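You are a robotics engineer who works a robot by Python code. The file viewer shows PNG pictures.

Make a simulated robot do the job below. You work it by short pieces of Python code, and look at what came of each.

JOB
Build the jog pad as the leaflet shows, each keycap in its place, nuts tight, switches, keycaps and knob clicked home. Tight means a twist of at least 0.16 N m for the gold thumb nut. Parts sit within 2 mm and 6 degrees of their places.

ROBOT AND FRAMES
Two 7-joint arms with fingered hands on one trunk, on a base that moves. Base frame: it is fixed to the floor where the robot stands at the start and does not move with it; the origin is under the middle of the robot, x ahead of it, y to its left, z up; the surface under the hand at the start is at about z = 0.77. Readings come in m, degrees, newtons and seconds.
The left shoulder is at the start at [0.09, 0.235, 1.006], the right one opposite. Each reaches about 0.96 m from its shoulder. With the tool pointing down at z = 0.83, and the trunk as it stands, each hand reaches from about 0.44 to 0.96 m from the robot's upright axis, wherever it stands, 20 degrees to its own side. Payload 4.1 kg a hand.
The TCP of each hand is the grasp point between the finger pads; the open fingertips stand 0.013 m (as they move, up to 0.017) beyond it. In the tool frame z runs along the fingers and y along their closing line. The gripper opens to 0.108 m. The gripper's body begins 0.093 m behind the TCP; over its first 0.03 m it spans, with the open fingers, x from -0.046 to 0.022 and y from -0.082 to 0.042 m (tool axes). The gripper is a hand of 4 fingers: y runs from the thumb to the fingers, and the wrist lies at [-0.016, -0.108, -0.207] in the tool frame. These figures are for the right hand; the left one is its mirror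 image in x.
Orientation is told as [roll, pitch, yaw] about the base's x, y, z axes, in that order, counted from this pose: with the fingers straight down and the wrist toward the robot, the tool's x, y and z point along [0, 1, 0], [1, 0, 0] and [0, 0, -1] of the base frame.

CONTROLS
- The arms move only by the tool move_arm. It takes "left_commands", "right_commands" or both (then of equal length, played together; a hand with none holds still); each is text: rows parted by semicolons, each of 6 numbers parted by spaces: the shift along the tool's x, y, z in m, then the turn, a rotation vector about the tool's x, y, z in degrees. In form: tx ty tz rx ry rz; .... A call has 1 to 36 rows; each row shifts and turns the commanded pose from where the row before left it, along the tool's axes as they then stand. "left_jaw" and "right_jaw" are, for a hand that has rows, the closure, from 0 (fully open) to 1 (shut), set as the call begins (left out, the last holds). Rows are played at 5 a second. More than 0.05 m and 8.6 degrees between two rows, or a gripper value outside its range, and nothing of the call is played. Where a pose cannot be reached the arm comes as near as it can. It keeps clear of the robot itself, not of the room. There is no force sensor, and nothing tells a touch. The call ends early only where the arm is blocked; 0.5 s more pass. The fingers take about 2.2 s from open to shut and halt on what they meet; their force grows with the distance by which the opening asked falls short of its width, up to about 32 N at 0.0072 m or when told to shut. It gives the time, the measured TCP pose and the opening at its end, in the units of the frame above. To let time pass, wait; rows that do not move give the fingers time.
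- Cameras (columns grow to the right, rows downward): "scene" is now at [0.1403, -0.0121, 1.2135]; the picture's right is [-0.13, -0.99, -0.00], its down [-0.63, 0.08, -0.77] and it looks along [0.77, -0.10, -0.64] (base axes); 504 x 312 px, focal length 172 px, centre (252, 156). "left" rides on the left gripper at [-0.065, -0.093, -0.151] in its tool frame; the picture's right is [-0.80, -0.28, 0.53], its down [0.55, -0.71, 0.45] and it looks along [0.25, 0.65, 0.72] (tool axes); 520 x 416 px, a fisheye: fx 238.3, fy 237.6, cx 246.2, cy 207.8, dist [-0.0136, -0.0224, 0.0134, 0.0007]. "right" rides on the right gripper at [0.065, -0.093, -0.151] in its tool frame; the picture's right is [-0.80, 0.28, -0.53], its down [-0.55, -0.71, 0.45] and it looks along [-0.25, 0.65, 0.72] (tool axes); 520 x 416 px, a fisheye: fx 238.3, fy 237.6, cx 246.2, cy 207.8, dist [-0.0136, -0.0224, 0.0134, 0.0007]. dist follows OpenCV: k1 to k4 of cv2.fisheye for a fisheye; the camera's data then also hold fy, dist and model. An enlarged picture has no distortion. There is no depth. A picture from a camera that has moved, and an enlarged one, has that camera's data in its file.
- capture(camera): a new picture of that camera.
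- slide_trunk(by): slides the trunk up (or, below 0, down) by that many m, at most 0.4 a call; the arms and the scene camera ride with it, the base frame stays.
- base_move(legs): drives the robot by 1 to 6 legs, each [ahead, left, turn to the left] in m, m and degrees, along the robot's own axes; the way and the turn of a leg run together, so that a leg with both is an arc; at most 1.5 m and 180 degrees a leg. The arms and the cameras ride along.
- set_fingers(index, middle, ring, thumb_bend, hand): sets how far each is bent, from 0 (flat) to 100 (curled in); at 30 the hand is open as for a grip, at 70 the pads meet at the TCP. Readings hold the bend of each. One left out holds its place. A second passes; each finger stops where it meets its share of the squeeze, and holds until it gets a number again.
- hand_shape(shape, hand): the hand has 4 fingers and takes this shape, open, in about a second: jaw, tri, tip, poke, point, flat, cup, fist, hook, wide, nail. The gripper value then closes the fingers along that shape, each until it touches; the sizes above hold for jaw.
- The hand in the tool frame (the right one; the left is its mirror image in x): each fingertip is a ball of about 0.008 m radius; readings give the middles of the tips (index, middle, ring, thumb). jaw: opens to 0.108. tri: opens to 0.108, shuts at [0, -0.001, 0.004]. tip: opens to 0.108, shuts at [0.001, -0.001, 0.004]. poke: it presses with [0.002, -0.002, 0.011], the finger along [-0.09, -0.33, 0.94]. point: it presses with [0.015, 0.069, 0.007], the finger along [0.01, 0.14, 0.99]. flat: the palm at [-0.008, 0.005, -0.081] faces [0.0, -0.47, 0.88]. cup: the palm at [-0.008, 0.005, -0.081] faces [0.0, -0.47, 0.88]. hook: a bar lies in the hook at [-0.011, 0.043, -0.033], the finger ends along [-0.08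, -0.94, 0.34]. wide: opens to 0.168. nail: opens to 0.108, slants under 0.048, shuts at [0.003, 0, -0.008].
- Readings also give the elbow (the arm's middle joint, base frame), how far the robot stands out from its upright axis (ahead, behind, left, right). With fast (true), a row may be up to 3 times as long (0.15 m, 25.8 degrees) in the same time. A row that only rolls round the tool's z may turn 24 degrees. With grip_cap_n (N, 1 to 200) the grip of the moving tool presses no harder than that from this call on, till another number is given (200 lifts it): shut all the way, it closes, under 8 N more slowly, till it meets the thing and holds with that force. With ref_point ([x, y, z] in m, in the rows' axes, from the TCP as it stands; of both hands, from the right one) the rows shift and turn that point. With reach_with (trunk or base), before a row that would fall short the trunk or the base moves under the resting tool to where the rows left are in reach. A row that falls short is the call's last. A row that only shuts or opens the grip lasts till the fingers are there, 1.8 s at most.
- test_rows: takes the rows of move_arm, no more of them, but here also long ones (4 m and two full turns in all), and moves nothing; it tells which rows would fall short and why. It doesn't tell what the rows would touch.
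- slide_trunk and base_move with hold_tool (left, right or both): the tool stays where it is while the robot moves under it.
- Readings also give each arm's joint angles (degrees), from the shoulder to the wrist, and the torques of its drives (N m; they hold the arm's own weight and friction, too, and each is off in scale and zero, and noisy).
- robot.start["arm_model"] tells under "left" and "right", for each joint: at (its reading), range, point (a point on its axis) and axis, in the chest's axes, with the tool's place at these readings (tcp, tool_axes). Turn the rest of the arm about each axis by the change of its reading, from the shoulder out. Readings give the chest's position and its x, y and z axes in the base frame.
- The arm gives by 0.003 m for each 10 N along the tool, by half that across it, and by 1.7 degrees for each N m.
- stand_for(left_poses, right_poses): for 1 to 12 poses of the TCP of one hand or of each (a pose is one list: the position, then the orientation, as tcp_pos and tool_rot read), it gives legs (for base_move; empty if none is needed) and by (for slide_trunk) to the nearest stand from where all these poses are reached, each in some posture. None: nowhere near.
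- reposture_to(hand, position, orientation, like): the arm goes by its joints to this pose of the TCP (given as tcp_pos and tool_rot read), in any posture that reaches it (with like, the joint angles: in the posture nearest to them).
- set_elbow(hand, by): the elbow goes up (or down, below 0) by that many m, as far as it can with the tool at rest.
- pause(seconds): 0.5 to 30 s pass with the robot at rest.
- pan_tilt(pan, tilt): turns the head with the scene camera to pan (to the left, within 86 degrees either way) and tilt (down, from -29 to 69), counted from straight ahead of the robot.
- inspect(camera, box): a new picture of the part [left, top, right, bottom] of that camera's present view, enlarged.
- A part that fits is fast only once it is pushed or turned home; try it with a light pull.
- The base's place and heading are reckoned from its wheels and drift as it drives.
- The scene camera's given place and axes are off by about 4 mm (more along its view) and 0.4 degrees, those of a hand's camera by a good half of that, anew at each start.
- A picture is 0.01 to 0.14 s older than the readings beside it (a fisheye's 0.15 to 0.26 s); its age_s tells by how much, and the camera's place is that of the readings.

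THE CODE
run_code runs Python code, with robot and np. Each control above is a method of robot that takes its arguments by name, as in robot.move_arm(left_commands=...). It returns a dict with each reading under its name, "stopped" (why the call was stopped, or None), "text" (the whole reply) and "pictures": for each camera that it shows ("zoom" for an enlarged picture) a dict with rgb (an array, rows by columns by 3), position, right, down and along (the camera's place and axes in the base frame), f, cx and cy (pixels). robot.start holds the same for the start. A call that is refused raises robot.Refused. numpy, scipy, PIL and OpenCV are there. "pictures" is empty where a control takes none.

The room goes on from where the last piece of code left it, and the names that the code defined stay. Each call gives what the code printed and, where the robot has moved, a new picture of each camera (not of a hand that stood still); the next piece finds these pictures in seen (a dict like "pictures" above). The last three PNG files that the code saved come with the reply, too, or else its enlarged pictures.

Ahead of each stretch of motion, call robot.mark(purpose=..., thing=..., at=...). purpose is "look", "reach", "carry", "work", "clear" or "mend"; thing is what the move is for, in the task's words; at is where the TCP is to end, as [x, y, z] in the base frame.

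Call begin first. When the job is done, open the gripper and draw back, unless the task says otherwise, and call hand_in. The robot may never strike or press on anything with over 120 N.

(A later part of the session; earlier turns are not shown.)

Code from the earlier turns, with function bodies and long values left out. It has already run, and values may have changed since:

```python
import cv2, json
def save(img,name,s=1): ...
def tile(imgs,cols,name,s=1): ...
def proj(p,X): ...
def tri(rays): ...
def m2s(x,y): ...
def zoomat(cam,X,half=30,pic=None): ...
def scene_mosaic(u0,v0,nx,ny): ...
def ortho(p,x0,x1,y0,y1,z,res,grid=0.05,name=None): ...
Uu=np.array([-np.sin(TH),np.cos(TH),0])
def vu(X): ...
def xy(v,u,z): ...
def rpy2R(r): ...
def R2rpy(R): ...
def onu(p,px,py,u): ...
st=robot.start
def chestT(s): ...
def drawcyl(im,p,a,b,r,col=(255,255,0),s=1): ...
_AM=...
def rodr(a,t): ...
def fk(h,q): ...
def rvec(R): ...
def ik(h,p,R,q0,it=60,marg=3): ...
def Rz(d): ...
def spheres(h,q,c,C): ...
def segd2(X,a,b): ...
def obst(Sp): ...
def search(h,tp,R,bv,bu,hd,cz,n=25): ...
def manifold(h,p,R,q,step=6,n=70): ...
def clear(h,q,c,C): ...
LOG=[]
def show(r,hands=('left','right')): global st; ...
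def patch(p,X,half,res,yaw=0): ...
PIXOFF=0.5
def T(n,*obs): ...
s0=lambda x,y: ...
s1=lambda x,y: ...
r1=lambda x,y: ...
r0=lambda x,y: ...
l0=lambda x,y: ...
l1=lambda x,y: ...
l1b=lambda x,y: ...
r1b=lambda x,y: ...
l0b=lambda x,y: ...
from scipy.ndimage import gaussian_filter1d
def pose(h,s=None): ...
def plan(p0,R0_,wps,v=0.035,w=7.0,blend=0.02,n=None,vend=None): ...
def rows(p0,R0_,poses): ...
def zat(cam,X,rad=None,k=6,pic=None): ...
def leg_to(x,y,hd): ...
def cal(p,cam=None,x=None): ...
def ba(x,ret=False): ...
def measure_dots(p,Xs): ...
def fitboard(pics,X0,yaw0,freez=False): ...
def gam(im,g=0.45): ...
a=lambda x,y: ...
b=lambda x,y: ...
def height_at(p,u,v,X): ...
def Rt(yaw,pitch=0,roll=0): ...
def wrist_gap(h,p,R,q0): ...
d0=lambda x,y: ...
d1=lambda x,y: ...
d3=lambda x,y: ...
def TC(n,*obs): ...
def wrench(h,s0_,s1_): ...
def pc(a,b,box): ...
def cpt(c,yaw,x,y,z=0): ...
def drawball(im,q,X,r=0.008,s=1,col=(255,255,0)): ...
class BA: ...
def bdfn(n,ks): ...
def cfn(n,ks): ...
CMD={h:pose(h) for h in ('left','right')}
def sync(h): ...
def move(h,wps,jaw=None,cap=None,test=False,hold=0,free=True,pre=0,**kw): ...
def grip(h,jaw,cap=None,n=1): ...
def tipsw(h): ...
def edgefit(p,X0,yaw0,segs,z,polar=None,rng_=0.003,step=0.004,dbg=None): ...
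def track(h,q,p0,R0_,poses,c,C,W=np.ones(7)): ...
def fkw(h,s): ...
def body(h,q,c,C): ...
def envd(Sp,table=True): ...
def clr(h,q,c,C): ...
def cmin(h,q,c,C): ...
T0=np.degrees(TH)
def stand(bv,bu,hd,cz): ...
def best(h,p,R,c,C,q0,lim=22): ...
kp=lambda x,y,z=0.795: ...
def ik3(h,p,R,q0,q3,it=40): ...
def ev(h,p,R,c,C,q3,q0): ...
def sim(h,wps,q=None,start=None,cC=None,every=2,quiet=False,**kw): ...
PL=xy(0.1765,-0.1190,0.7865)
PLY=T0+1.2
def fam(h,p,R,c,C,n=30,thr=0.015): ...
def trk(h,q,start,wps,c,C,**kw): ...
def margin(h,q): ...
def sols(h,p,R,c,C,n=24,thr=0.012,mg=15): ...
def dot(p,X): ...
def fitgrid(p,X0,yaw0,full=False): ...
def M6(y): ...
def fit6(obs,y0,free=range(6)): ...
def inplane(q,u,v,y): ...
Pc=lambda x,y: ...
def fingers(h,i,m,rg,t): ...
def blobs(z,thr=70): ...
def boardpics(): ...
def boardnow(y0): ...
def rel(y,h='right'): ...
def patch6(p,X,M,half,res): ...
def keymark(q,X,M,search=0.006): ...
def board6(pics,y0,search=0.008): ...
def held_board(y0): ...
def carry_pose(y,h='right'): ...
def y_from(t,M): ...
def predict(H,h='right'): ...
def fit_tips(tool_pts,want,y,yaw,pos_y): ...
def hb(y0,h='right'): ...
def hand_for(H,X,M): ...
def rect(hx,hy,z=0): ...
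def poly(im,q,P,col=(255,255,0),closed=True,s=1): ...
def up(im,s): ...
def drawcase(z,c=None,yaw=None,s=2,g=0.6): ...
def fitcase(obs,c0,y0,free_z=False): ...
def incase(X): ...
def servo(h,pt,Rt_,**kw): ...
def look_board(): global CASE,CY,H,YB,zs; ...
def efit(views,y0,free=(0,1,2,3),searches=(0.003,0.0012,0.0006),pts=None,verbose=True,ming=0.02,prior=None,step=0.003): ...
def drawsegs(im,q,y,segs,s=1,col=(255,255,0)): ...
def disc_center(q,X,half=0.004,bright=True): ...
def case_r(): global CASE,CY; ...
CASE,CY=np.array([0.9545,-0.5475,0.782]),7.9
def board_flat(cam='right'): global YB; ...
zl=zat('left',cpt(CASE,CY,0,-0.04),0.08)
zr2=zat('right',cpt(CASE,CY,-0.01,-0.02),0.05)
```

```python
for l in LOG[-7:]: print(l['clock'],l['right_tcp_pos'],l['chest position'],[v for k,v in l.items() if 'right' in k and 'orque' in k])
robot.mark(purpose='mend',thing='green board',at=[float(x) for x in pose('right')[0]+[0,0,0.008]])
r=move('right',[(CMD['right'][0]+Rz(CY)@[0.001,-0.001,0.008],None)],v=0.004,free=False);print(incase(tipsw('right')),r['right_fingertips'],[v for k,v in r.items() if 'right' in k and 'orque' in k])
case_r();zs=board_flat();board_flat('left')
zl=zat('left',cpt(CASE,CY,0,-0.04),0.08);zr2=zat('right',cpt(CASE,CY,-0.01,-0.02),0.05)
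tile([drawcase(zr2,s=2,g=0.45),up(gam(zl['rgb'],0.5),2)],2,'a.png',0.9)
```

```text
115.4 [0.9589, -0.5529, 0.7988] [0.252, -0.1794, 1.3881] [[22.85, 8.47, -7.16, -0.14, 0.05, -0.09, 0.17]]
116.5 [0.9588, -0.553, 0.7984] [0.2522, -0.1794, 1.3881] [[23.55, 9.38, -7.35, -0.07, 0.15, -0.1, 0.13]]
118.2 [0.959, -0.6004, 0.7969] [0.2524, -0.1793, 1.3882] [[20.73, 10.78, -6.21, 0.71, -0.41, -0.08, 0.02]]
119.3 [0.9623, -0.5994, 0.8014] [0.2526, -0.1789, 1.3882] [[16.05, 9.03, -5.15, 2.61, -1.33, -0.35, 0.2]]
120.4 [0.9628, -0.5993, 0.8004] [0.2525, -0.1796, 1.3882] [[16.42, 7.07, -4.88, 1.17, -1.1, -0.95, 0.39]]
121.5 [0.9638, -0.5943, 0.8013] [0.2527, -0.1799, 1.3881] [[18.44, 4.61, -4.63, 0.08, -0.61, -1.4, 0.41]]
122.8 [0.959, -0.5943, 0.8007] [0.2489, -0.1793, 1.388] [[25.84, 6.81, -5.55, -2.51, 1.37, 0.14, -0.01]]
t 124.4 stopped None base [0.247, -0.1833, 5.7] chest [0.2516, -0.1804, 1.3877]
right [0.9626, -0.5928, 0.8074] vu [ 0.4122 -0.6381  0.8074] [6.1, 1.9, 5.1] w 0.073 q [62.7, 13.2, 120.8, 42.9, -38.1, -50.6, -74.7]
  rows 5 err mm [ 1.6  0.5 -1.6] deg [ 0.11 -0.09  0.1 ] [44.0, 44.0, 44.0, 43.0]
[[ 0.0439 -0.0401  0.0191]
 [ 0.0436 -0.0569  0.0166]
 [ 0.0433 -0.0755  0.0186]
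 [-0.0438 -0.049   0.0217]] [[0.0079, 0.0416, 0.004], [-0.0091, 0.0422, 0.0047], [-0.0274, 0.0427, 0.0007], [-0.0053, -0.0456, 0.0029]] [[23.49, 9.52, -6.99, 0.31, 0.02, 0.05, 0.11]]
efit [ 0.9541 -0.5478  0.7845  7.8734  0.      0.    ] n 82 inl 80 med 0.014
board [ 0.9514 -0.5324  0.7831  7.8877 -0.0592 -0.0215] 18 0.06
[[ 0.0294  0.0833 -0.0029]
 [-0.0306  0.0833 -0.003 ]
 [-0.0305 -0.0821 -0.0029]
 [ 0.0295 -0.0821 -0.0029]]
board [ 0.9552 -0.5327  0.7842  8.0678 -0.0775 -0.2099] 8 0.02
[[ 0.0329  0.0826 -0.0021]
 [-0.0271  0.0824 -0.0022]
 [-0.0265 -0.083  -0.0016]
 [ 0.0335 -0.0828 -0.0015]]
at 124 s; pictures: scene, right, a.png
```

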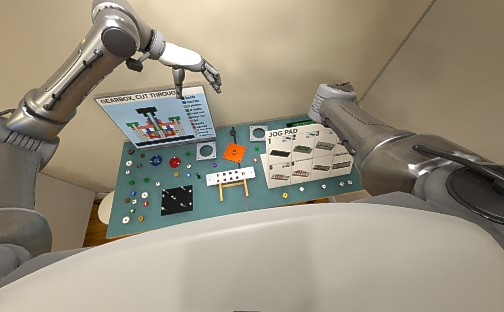

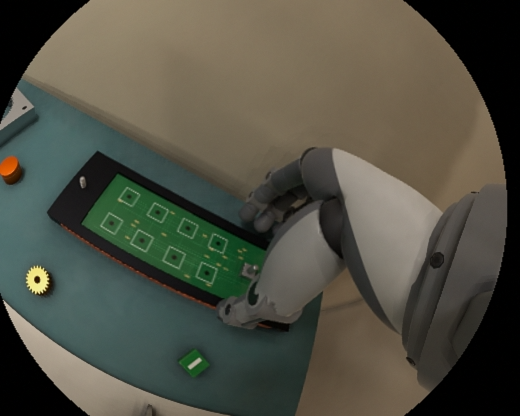

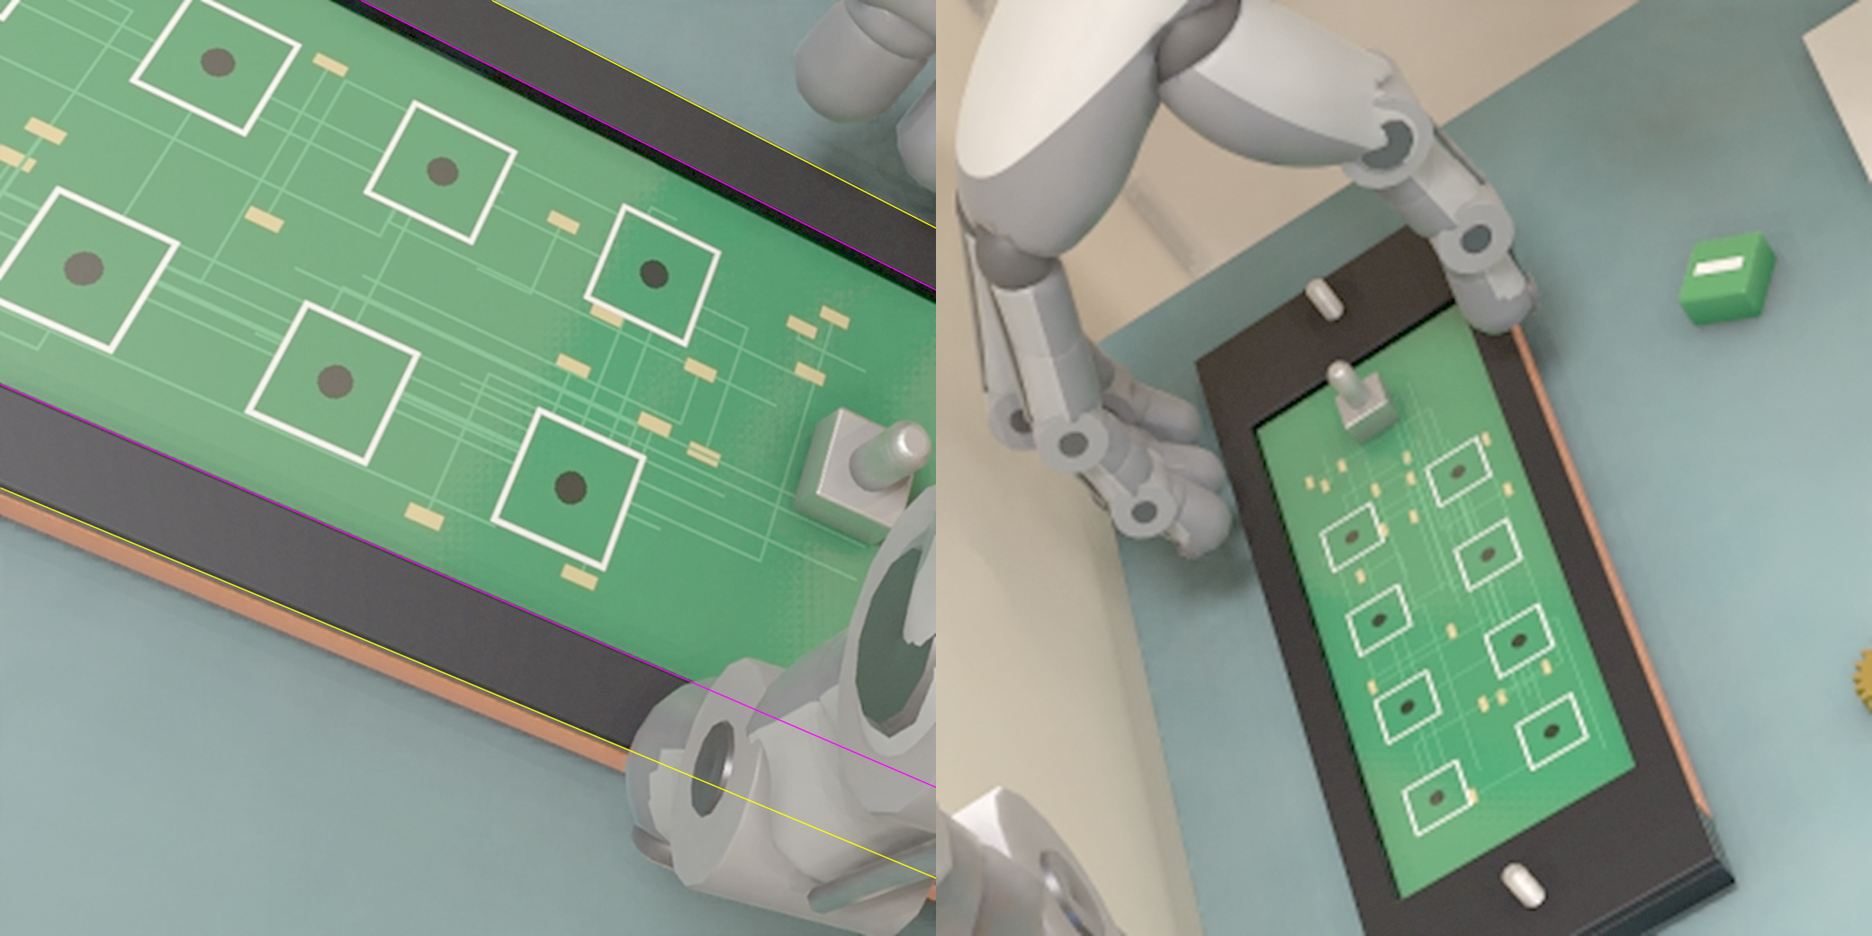

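```python
Xr=xy(0.15,-0.12,0.785)
za=zat('left',Xr,0.14);zb_=zat('scene',Xr,0.14);za2=zat('left',xy(0.135,-0.07,0.783),k=8);zb2=zat('scene',xy(0.135,-0.07,0.783),k=8)
print(vu(za['position']),vu(zb_['position']))
tile([za['rgb'],zb_['rgb'],za2['rgb'],zb2['rgb']],2,'a.png',1.6)
```

```text
[0.231  0.0039 1.3432] [-0.1381 -0.1675  1.5784]
at 124 s; pictures: a.png
```

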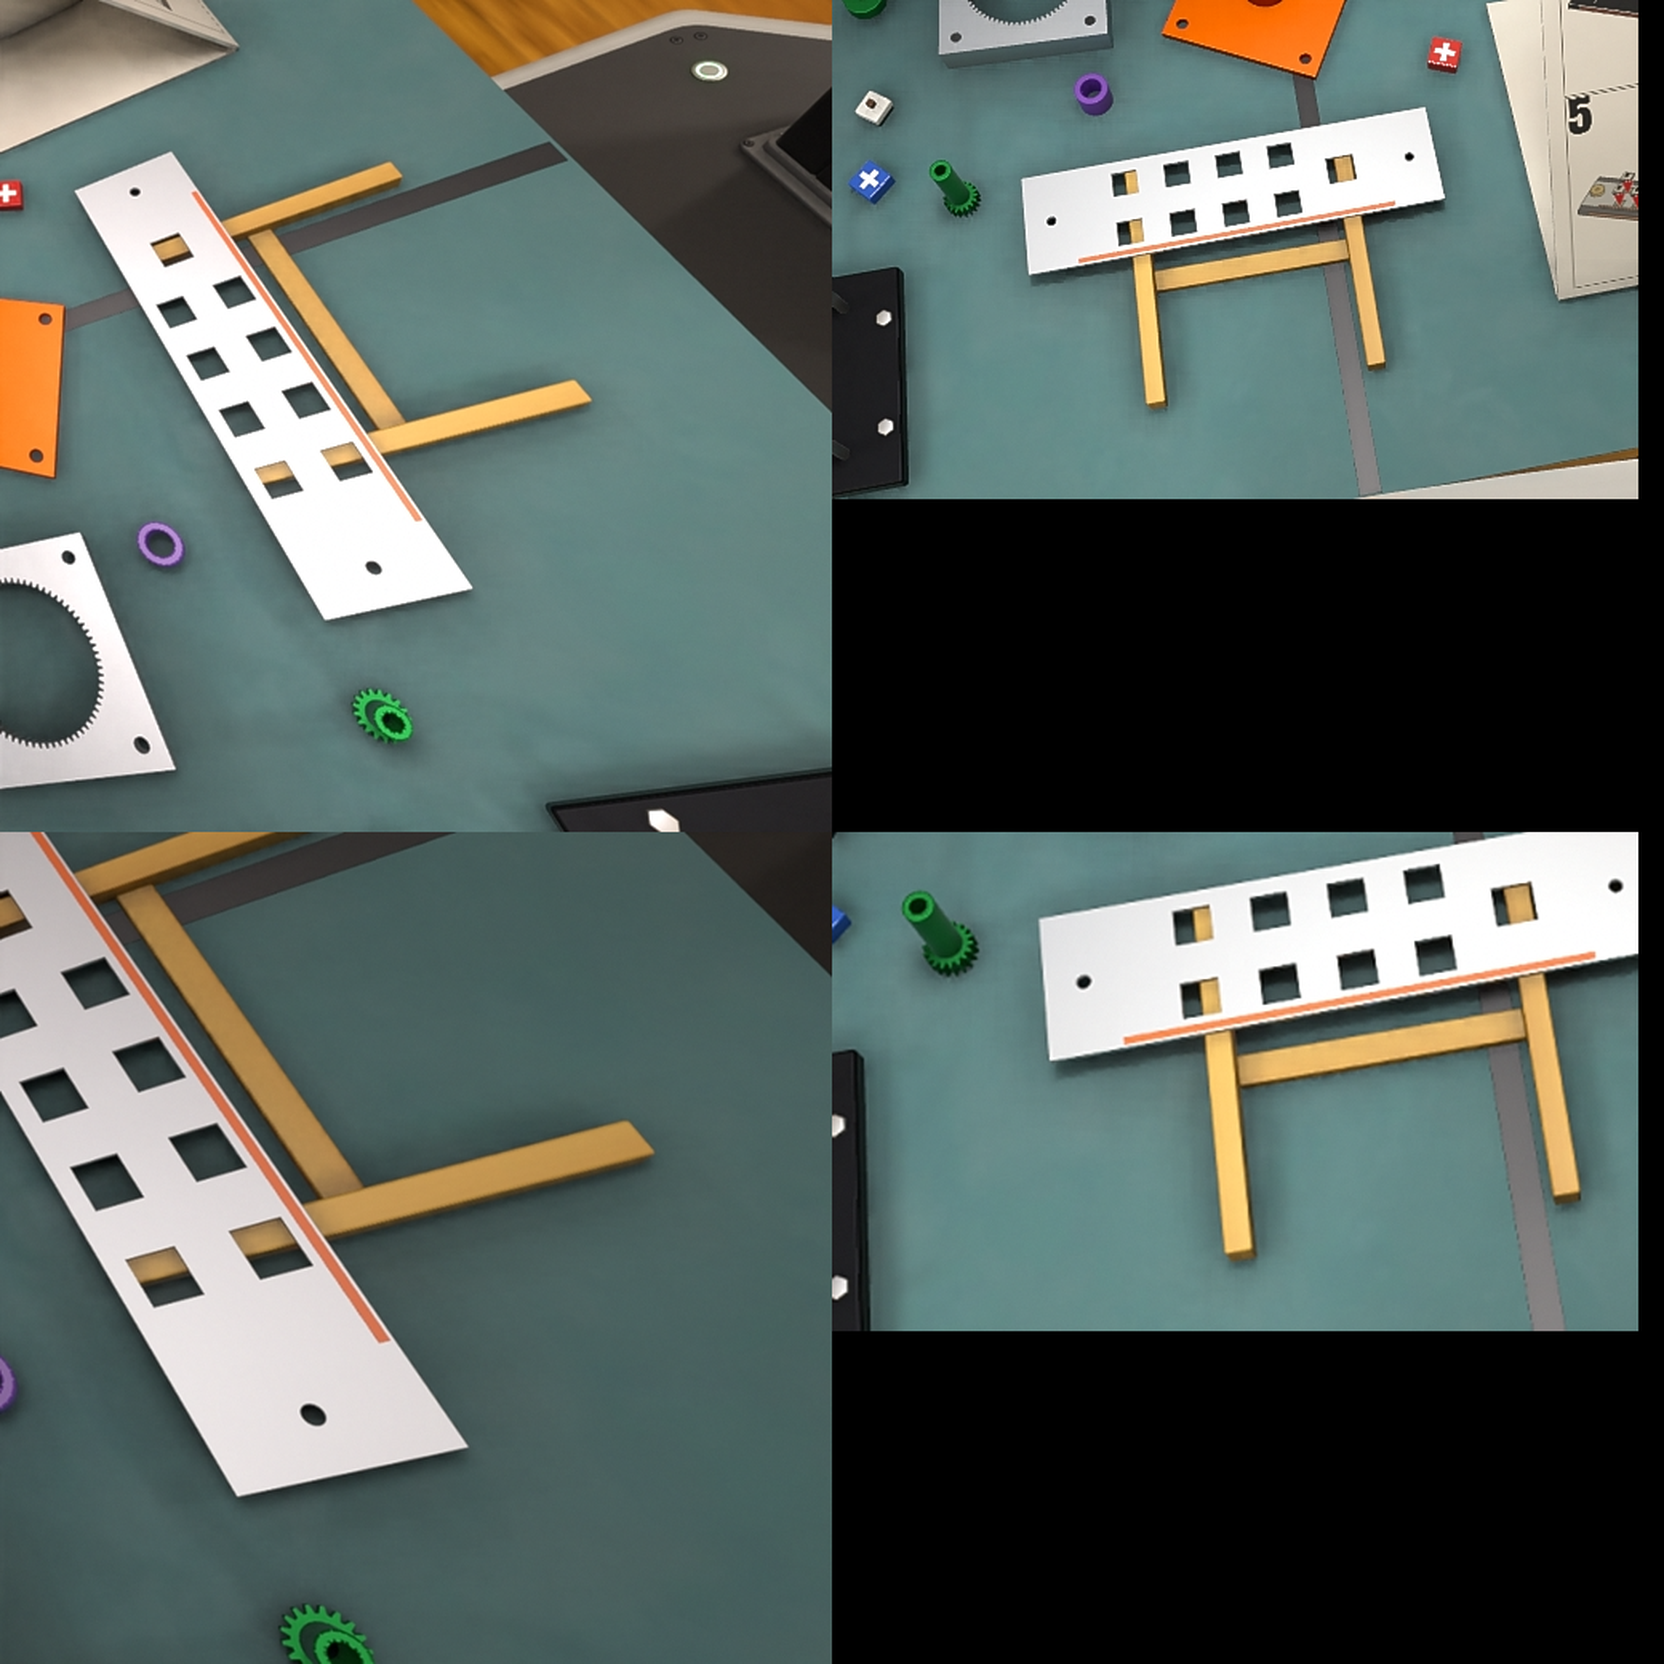

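```python
def sq(cx,cy,hx,hy,z=0,sg=0):
    P=rect(hx,hy,z)+[cx,cy,0];return [(P[i]+(P[(i+1)%4]-P[i])*0.12,P[i]+(P[(i+1)%4]-P[i])*0.88,sg) for i in range(4)]
KEYS=[(x_,y_) for x_ in (0.015,-0.015) for y_ in (0.06,0.03,0,-0.03)]
ya=np.r_[PL,PLY,0,0] if len(PL)==3 else None
qa,qb=cal(za),cal(zb_)
SEGP=sq(0,0,0.029,0.118)
ya=efit([(qa,SEGP)],ya,free=(0,1,3),searches=(0.008,0.003,0.001));yb=efit([(qb,SEGP)],ya,free=(0,1,3),searches=(0.008,0.003,0.001));print(vu(ya[:3]),vu(yb[:3]))
def ortho2(q,X,yaw,hx,hy,res):
    gx=np.arange(hx,-hx-1e-9,-res);gy=np.arange(hy,-hy-1e-9,-res);M=Rz(yaw) if np.isscalar(yaw) else yaw
    G=np.array(X)+gx[:,None,None]*M[:,0]+gy[None,:,None]*M[:,1];uv=proj(q,G.reshape(-1,3)).astype(np.float32)-np.float32(PIXOFF)
    return cv2.remap(q['rgb'],uv[:,0].reshape(G.shape[:2]),uv[:,1].reshape(G.shape[:2]),cv2.INTER_CUBIC)
def ruler(im,hx,hy,res,step=0.01):
    im=im.copy()
    for x_ in np.arange(-np.floor(hx/step+1e-6)*step,hx+1e-6,step): i=int(round((hx-x_)/res));cv2.line(im,(0,i),(10,i),(255,255,0),1);cv2.putText(im,'%d'%round(x_*1000),(11,i+4),0,0.35,(255,255,0),1)
    for y_ in np.arange(-np.floor(hy/step+1e-6)*step,hy+1e-6,step): j=int(round((hy-y_)/res));cv2.line(im,(j,0),(j,10),(255,255,0),1);cv2.putText(im,'%d'%round(y_*1000),(j-10,21),0,0.35,(255,255,0),1)
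    return im
ia=ortho2(qa,ya[:3],ya[3],0.06,0.125,0.0002);ib=ortho2(qb,yb[:3],yb[3],0.06,0.125,0.0002)
for im_ in (ia,ib):
    pr=im_[:,575:675].astype(float).mean(1);d=np.linalg.norm(gaussian_filter1d(pr,1.5,axis=0,order=1),axis=1)
    print([(round(60-0.2*i,1),int(d[i])) for i in range(1,len(d)-1) if d[i]>d[i-1] and d[i]>=d[i+1] and d[i]>4])
tile([ruler(ia,0.06,0.125,0.0002),ruler(ib,0.06,0.125,0.0002)],1,'a.png',1.2)
```

```text
efit [ 0.6763 -0.0995  0.7865  7.0282  0.      0.    ] n 146 inl 73 med 0.403
efit [ 0.6745 -0.0989  0.7865  7.0146  0.      0.    ] n 146 inl 89 med 0.178
[ 0.1776 -0.1182  0.7865] [ 0.1759 -0.1174  0.7865]
[(30.8, 5), (29.4, 54), (22.4, 40), (8.2, 43), (-7.6, 41), (-21.8, 44), (-25.0, 30), (-27.6, 33), (-28.8, 53), (-34.0, 9), (-35.2, 31), (-46.4, 23)]
[(30.6, 4), (29.0, 41), (22.0, 35), (14.4, 7), (8.0, 35), (-8.0, 37), (-15.2, 4), (-22.0, 35), (-25.0, 27), (-27.8, 30), (-29.2, 51), (-31.4, 4), (-36.2, 6), (-41.2, 30), (-42.8, 5), (-51.2, 5), (-52.6, 38), (-54.2, 13)]
at 124 s; pictures: a.png
```

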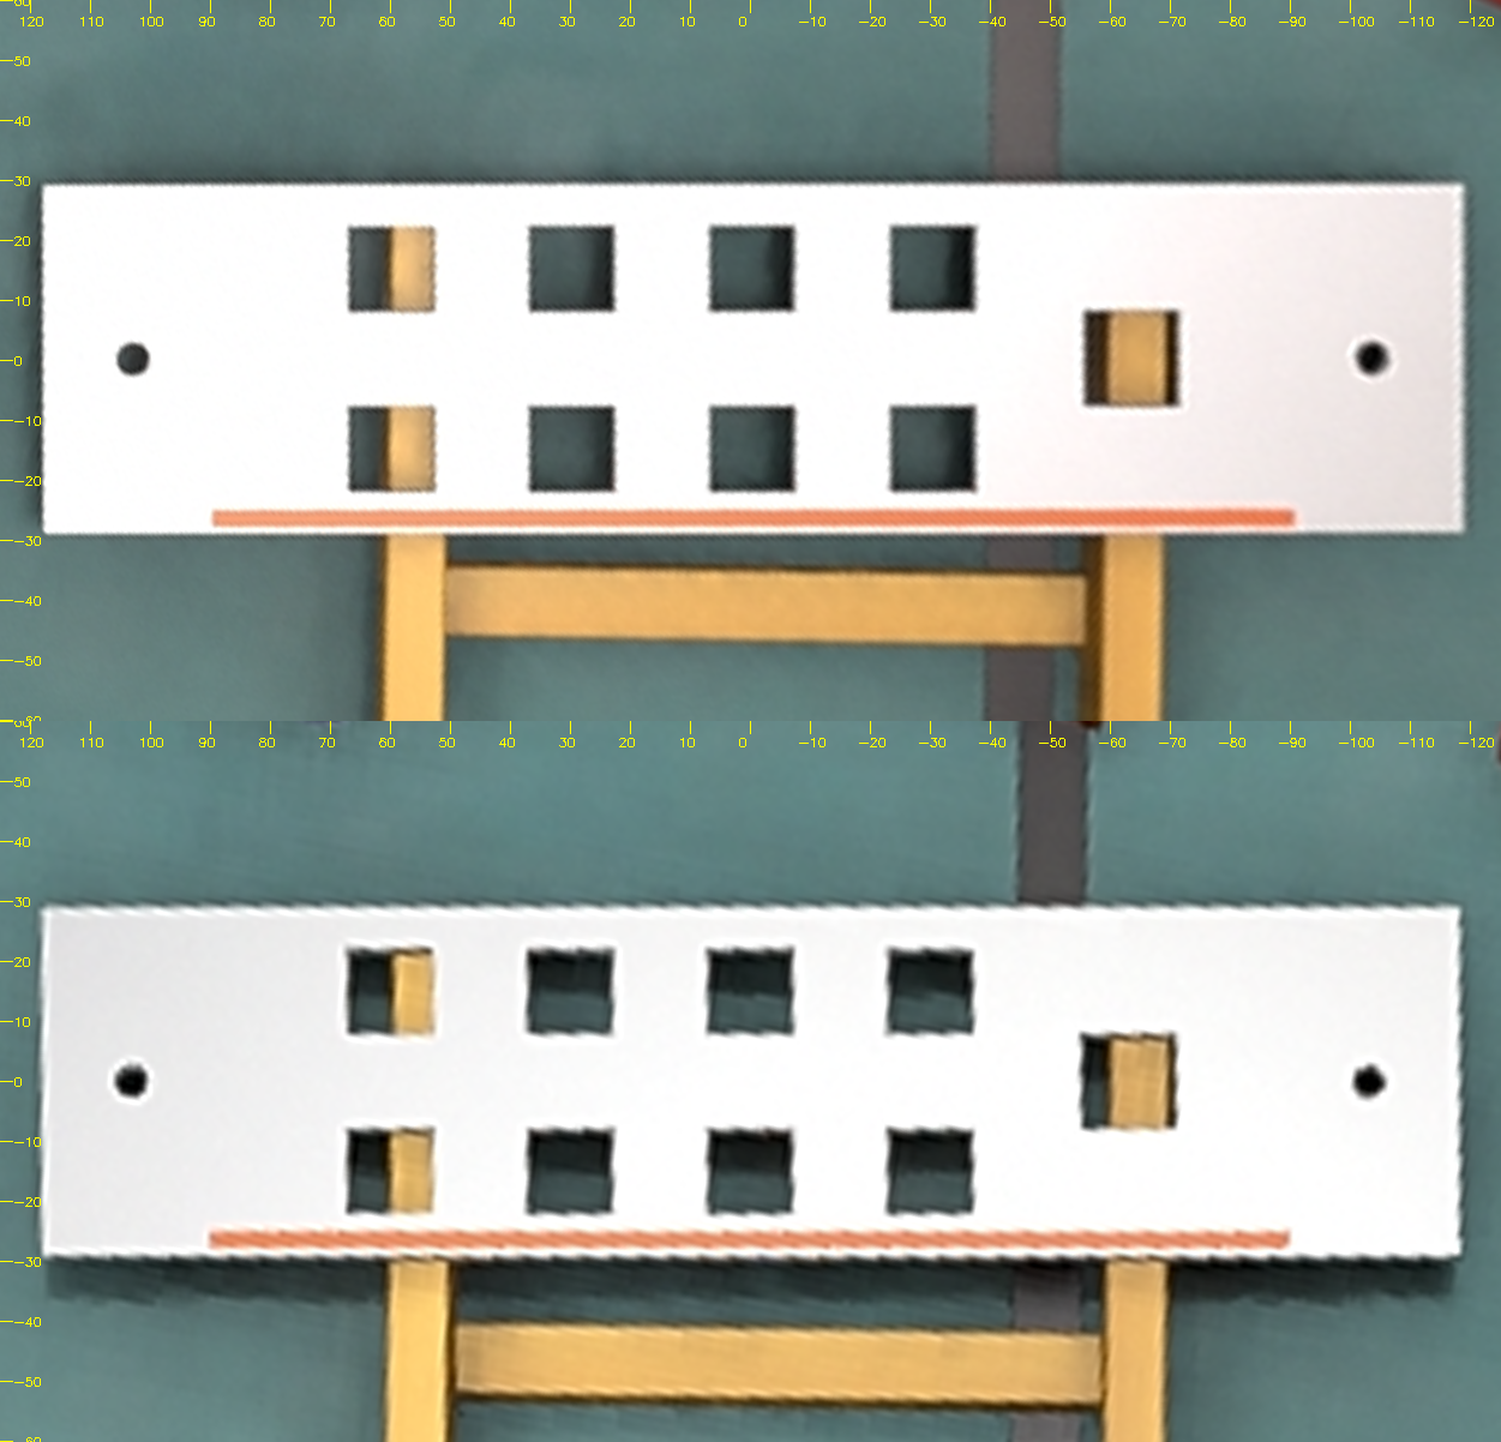

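```python
PLy=np.r_[0.6755,-0.0992,0.7865,7.02,0,0]
TP4=np.array([[0.009,0.037,0.0045],[-0.0095,0.037,0.0038],[-0.028,0.037,0.0003],[-0.0035,-0.037,0.0028]])
pg,Rg_,x_=fit_tips(TP4,np.array([-0.0012]*4),PLy,0,0.006);print(vu(pg),R2rpy(Rg_),(pg+TP4@Rg_.T-PLy[:3])@M6(PLy))
p,R=CMD['right'];pu=xy(0.33,-0.59,1.10);Ru=Rt(6,3,5.5)
wup=[(p+[0,0,0.06]+0.01*Uu,Rt(5.5,4,6)),(xy(0.405,-0.61,1.03),None),(pu,Ru)]
qu,(pe,Re)=sim('right',wup,v=0.035,every=3,blend=0.03)
c0,C0=chestT(st);b0=np.r_[st['robot x, y, heading'][:2],0]
for bv,bu in [(-0.42,0.30),(-0.38,0.28),(-0.35,0.28),(-0.35,0.22),(-0.38,0.33)]:
    g=xy(bv,bu,0);CA=Rz(T0-st['robot x, y, heading'][2]);cA=g+CA@(c0-b0);pA=g+CA@(pe-b0);RA=CA@Re
    print('---',bv,bu,vu(pA))
    qe,_=sim('right',[(pg+[0,0,0.1],Rg_),(pg,Rg_)],q=qu,start=(pA,RA),cC=(cA+np.array([0.0025,0.0007,-0.0036]),CA@C0),v=0.03,quiet=True)
print(_AM['right'][5].T)
save(ia[::4,::4],'a.png',1)
```

```text
[ 0.1768 -0.1118  0.7888] [ 6.4883 -0.5764  7.02  ] [[ 0.037   0.0155 -0.0007]
 [ 0.037  -0.003  -0.0021]
 [ 0.037  -0.0218 -0.0007]
 [-0.037   0.0028 -0.0012]]
0 [ 0.411 -0.636  0.822] [ 65  12 121  47 -39 -53 -75] ((0.067, 'leaf'), (0.024, 'leaf'), (0.022, 'back')) 
3 [ 0.409 -0.624  0.91 ] [ 75   8 120  63 -44 -62 -76] ((0.096, 'back'), (0.071, 'leaf'), (0.023, 'back')) 
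6 [ 0.406 -0.613  1.005] [ 84   5 119  76 -49 -70 -76] ((0.101, 'back'), (0.144, 'leaf'), (0.026, 'back')) 
9 [ 0.353 -0.596  1.079] [ 93   2 118  93 -52 -80 -83] ((0.154, 'back'), (0.201, 'leaf'), (0.079, 'back')) 
11 [ 0.33 -0.59  1.1 ] [ 95   1 117  99 -53 -83 -86] ((0.177, 'back'), (0.221, 'leaf'), (0.1, 'leaf')) 
rows 12 worst (0.022, 'back', 2, 0) end [ 95   1 117  99 -53 -83 -86] 
--- -0.42 0.3 [ 0.1691 -0.1306  1.1   ]
rows 13 worst (0.113, 'leaf', 2, 2) end [ 66   2 128  70 -26 -61 -95] 
--- -0.38 0.28 [ 0.2091 -0.1506  1.1   ]
rows 13 worst (0.102, 'leaf', 2, 2) end [  67   -2  130   80  -23  -66 -100] 
--- -0.35 0.28 [ 0.2391 -0.1506  1.1   ]
rows 13 worst (0.105, 'leaf', 2, 4) end [  67   -3  132   85  -21  -70 -104] 
--- -0.35 0.22 [ 0.2391 -0.2106  1.1   ]
rows 14 worst (0.071, 'leaf', 2, 2) end [  70  -10  133   90  -18  -68 -103] 
--- -0.38 0.33 [ 0.2091 -0.1006  1.1   ]
rows 13 worst (0.114, 'leaf', 2, 10) end [  65    4  129   74  -25  -67 -100] 
[[ -66.  -23. -147.    2. -164. -115. -172.]
 [ 170.  147.  147.  144.  164.  115.  172.]]
at 124 s; pictures: a.png
```

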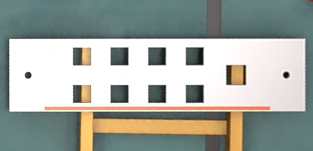

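```python
robot.mark(purpose='clear',thing='green board',at=[float(x) for x in pu])
move('right',wup,v=0.035,blend=0.03)
robot.mark(purpose='reach',thing='plate',at=[float(x) for x in pg])
g=xy(-0.405,0.305,0);r=show(robot.base_move(legs=[leg_to(g[0],g[1],T0)]));sync('right');sync('left')
SEGH=sum([sq(x_,y_,0.0071,0.0071) for x_,y_ in KEYS],[])+sq(0,-0.063,0.008,0.008)
zp=zat('right',PLy[:3],0.14);qp=cal(zp)
y1=efit([(qp,SEGP)],PLy,free=(0,1,3),searches=(0.012,0.004,0.001));print(vu(y1[:3]))
im=up(zp['rgb'],2);drawsegs(im,qp,y1,SEGP+SEGH,2,(255,0,255));save(im,'a.png',1)
```

```text
t 127.3 stopped None base [0.247, -0.1833, 5.7] chest [0.2527, -0.1804, 1.388]
right [0.8773, -0.5533, 1.0992] vu [ 0.3314 -0.5901  1.0992] [5.4, 2.9, 5.8] w 0.073 q [96.0, 1.5, 119.0, 98.8, -54.2, -81.2, -86.5]
  rows 12 err mm [ 1.4 -0.  -0.8] deg [-0.09 -0.11 -0.19] [44.0, 44.0, 44.0, 43.0]
t 130.3 stopped None base [0.0553, 0.2644, 5.6] chest [0.0605, 0.2655, 1.3865]
left [0.613, 0.4025, 1.1921] vu [0.1659 0.3876 1.1921] [0.0, 0.1, -74.5] w 0.1074 q [53.2, 45.8, -36.6, 119.9, 83.6, -79.1, -6.8]
right [0.6862, -0.1067, 1.097] vu [ 0.1868 -0.1264  1.097 ] [5.6, 3.2, 6.0] w 0.073 q [95.9, 1.5, 119.0, 98.6, -54.2, -81.1, -86.4]
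efit [ 0.6743 -0.1006  0.7865  6.9637  0.      0.    ] n 143 inl 142 med 0.131
[ 0.1756 -0.1191  0.7865]
at 130 s; pictures: scene, right, left, a.png
```

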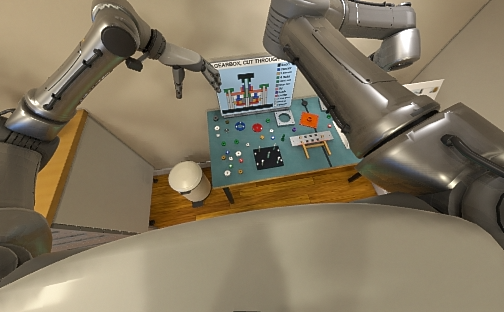

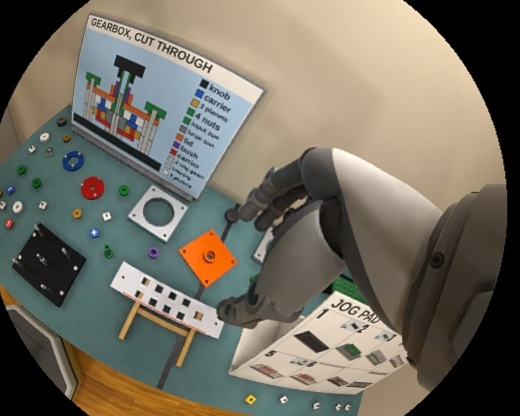

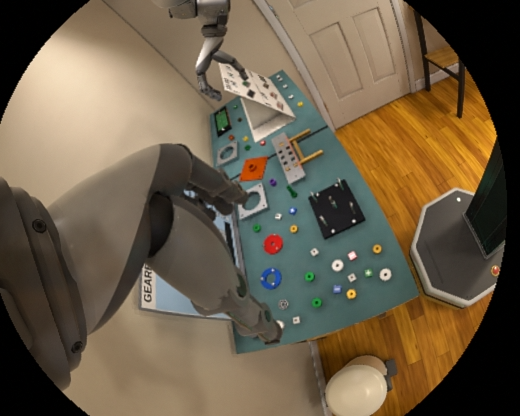

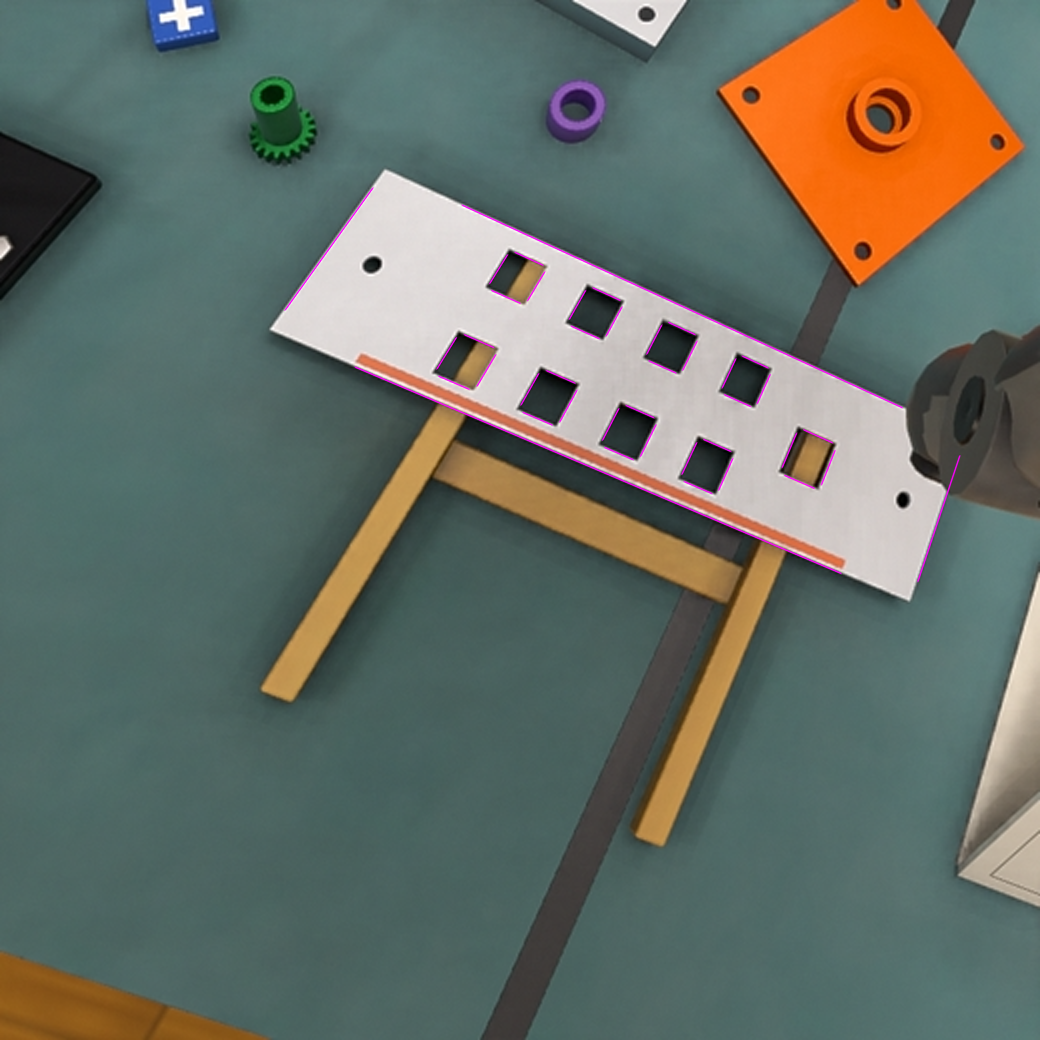

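```python
PLy=y1
pg,Rg_,x_=fit_tips(TP4,np.array([-0.0012]*4),PLy,0,0.006)
move('right',[(pg+[0,0,0.1],Rg_),(pg+[0,0,0.02],Rg_)],v=0.04,free=False)
def hole_segs(cx,cy,h):  # polarity: dark inside, bright outside
    return sq(cx,cy,h,h,0,0)
def plate_r(y0,searches=(0.003,0.001,0.0005),show_=True):
    M=M6(y0);z1=zat('right',y0[:3]+M@[0,0.075,0],0.05);z2=zat('right',y0[:3]+M@[0,0.02,0],0.05)
    V=[]
    for z in (z1,z2):
        q=cal(z);c=(q['position']-y0[:3])@M;S=[]
        for x_,y_ in KEYS[:3]+KEYS[4:7]:
            h=0.0071;S+=[((x_-h,y_+h*.7,0),(x_-h,y_-h*.7,0),-1)]   # near edge of hole: top face hides the wall
            S+=[((x_-h*.7,y_-h,0),(x_+h*.7,y_-h,0),-1)] if c[1]<y_-h else []
            S+=[((x_+h*.7,y_+h,0),(x_-h*.7,y_+h,0),-1)] if c[1]>y_+h else []
            S+=[((x_+h,y_-h*.7,0),(x_+h,y_+h*.7,0),-1)]
            S+=[((x_-h*.7,y_-h,0),(x_+h*.7,y_-h,0),-1)] if c[1]>=y_-h else []
            S+=[((x_+h*.7,y_+h,0),(x_-h*.7,y_+h,0),-1)] if c[1]<=y_+h else []
        S+=[((.029,.115,0),(.029,.03,0),-1),((-.027,.118,0),(.027,.118,0),-1),((-.029,.02,0),(-.029,.115,0),-1)]
        V.append((q,S))
    y=efit(V,y0,free=range(6),searches=searches)
    ims=[]
    for q,S in V: im=up(q['rgb'],2);drawsegs(im,q,y,S,2,(255,0,255));ims.append(im)
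    if show_: tile(ims,2,'a.png',0.9)
    print('tips/plate',(tipsw('right')-y[:3])@M6(y));return y
y1=plate_r(PLy)
```

```text
t 132.6 stopped None base [0.0554, 0.2643, 5.6] chest [0.0606, 0.2675, 1.3881]
right [0.6749, -0.0928, 0.8108] vu [ 0.177  -0.1114  0.8108] [6.5, -0.7, 6.9] w 0.073 q [68.7, 1.7, 129.6, 76.1, -26.5, -65.4, -98.0]
  rows 10 err mm [1.4 1.8 2. ] deg [ 0.03 -0.12 -0.06] [44.0, 44.0, 44.0, 43.0]
efit [ 0.6737 -0.0989  0.7865  6.9067 -0.1895 -0.0797] n 218 inl 193 med 0.028
tips/plate [[ 0.0437  0.0142  0.0216]
 [ 0.045  -0.0021  0.0184]
 [ 0.0448 -0.0212  0.0209]
 [-0.0435  0.001   0.0205]]
at 133 s; pictures: scene, right, a.png
```

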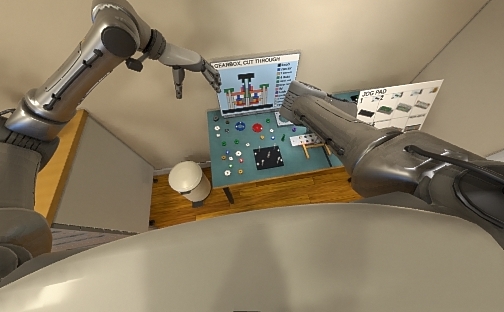

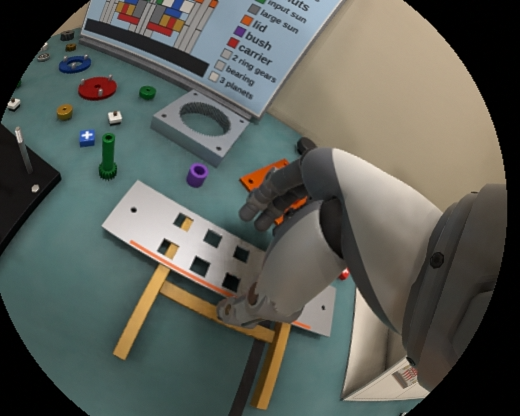

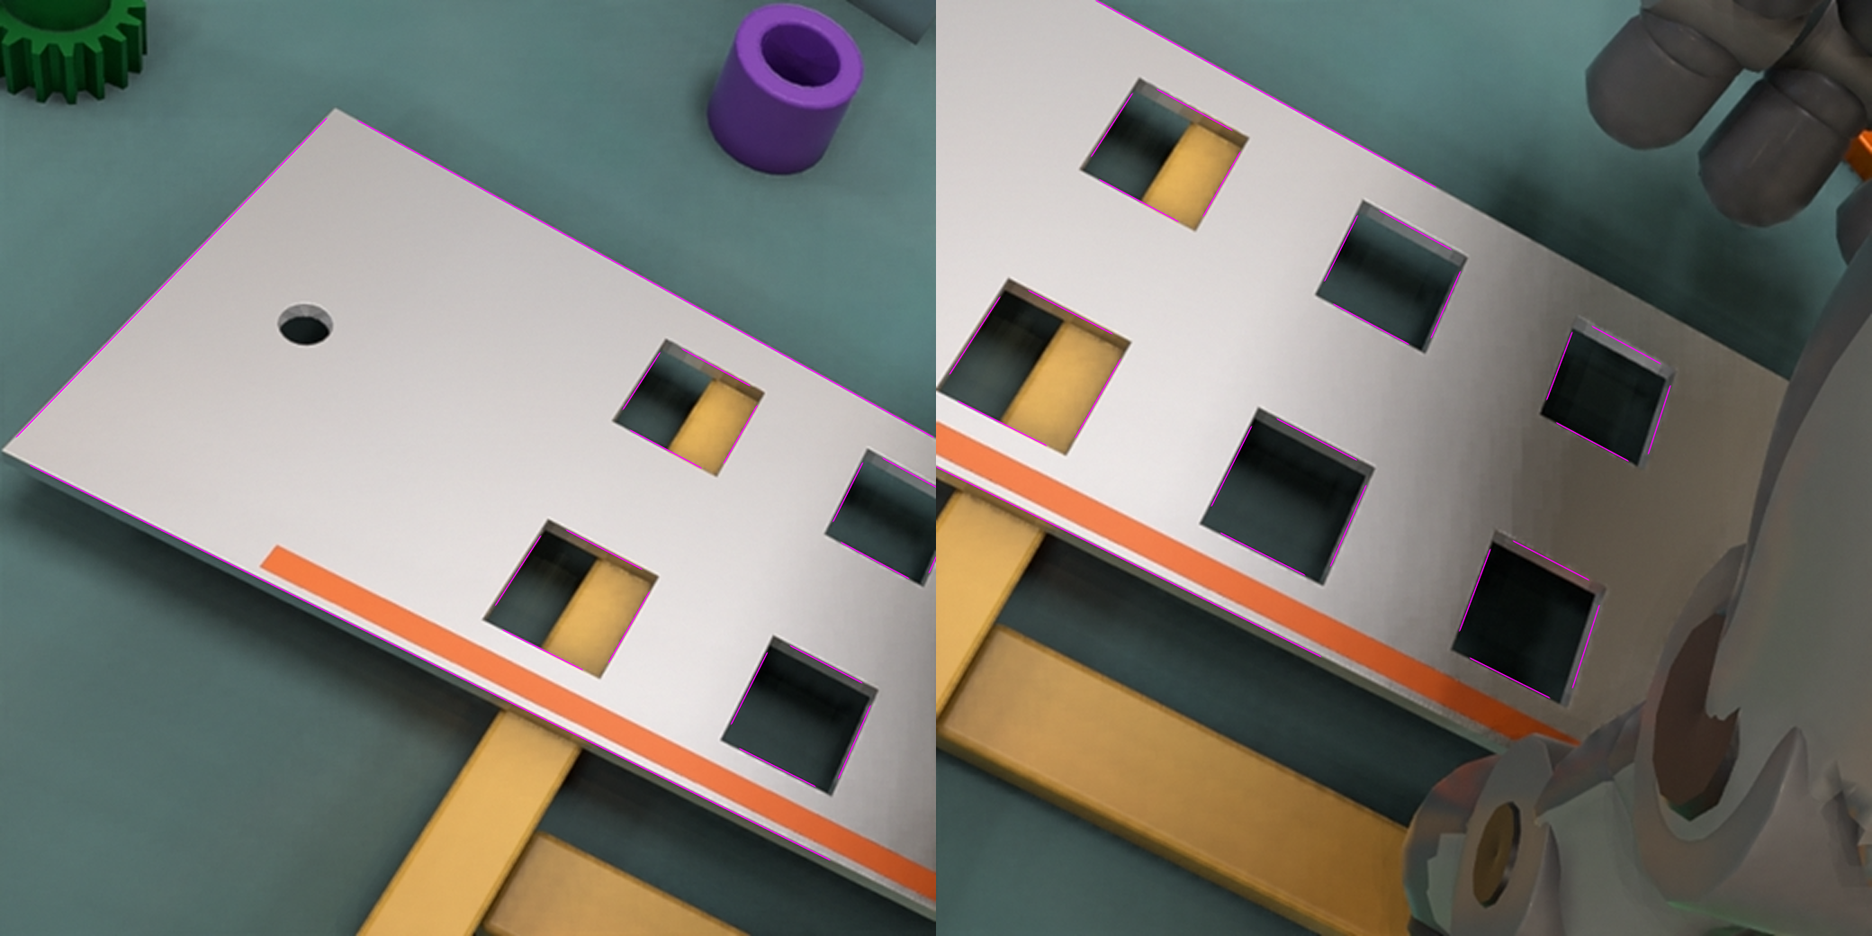

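```python
PLy=y1
move('right',[(CMD['right'][0]+M6(PLy)@[-0.0005,0.0015,-0.0215],None)],v=0.007,cap=8,free=False)
PLy=plate_r(PLy)
```

```text
t 134.1 stopped None base [0.0554, 0.2643, 5.6] chest [0.0605, 0.2675, 1.3881]
right [0.6735, -0.0924, 0.7891] vu [ 0.1756 -0.1109  0.7891] [6.5, -0.7, 6.9] w 0.073 q [66.2, 1.9, 129.2, 72.6, -25.0, -63.4, -97.8]
  rows 6 err mm [0.6 0.8 1.8] deg [ 0.03 -0.12 -0.06] [44.0, 44.0, 44.0, 43.0]
efit [ 0.6741 -0.0992  0.7862  6.9569 -0.1873  0.0421] n 216 inl 196 med 0.033
tips/plate [[ 0.0418  0.0151  0.0001]
 [ 0.0431 -0.0013 -0.0031]
 [ 0.0429 -0.0204 -0.0005]
 [-0.0454  0.0019 -0.001 ]]
at 134 s; pictures: scene, right, a.png
```

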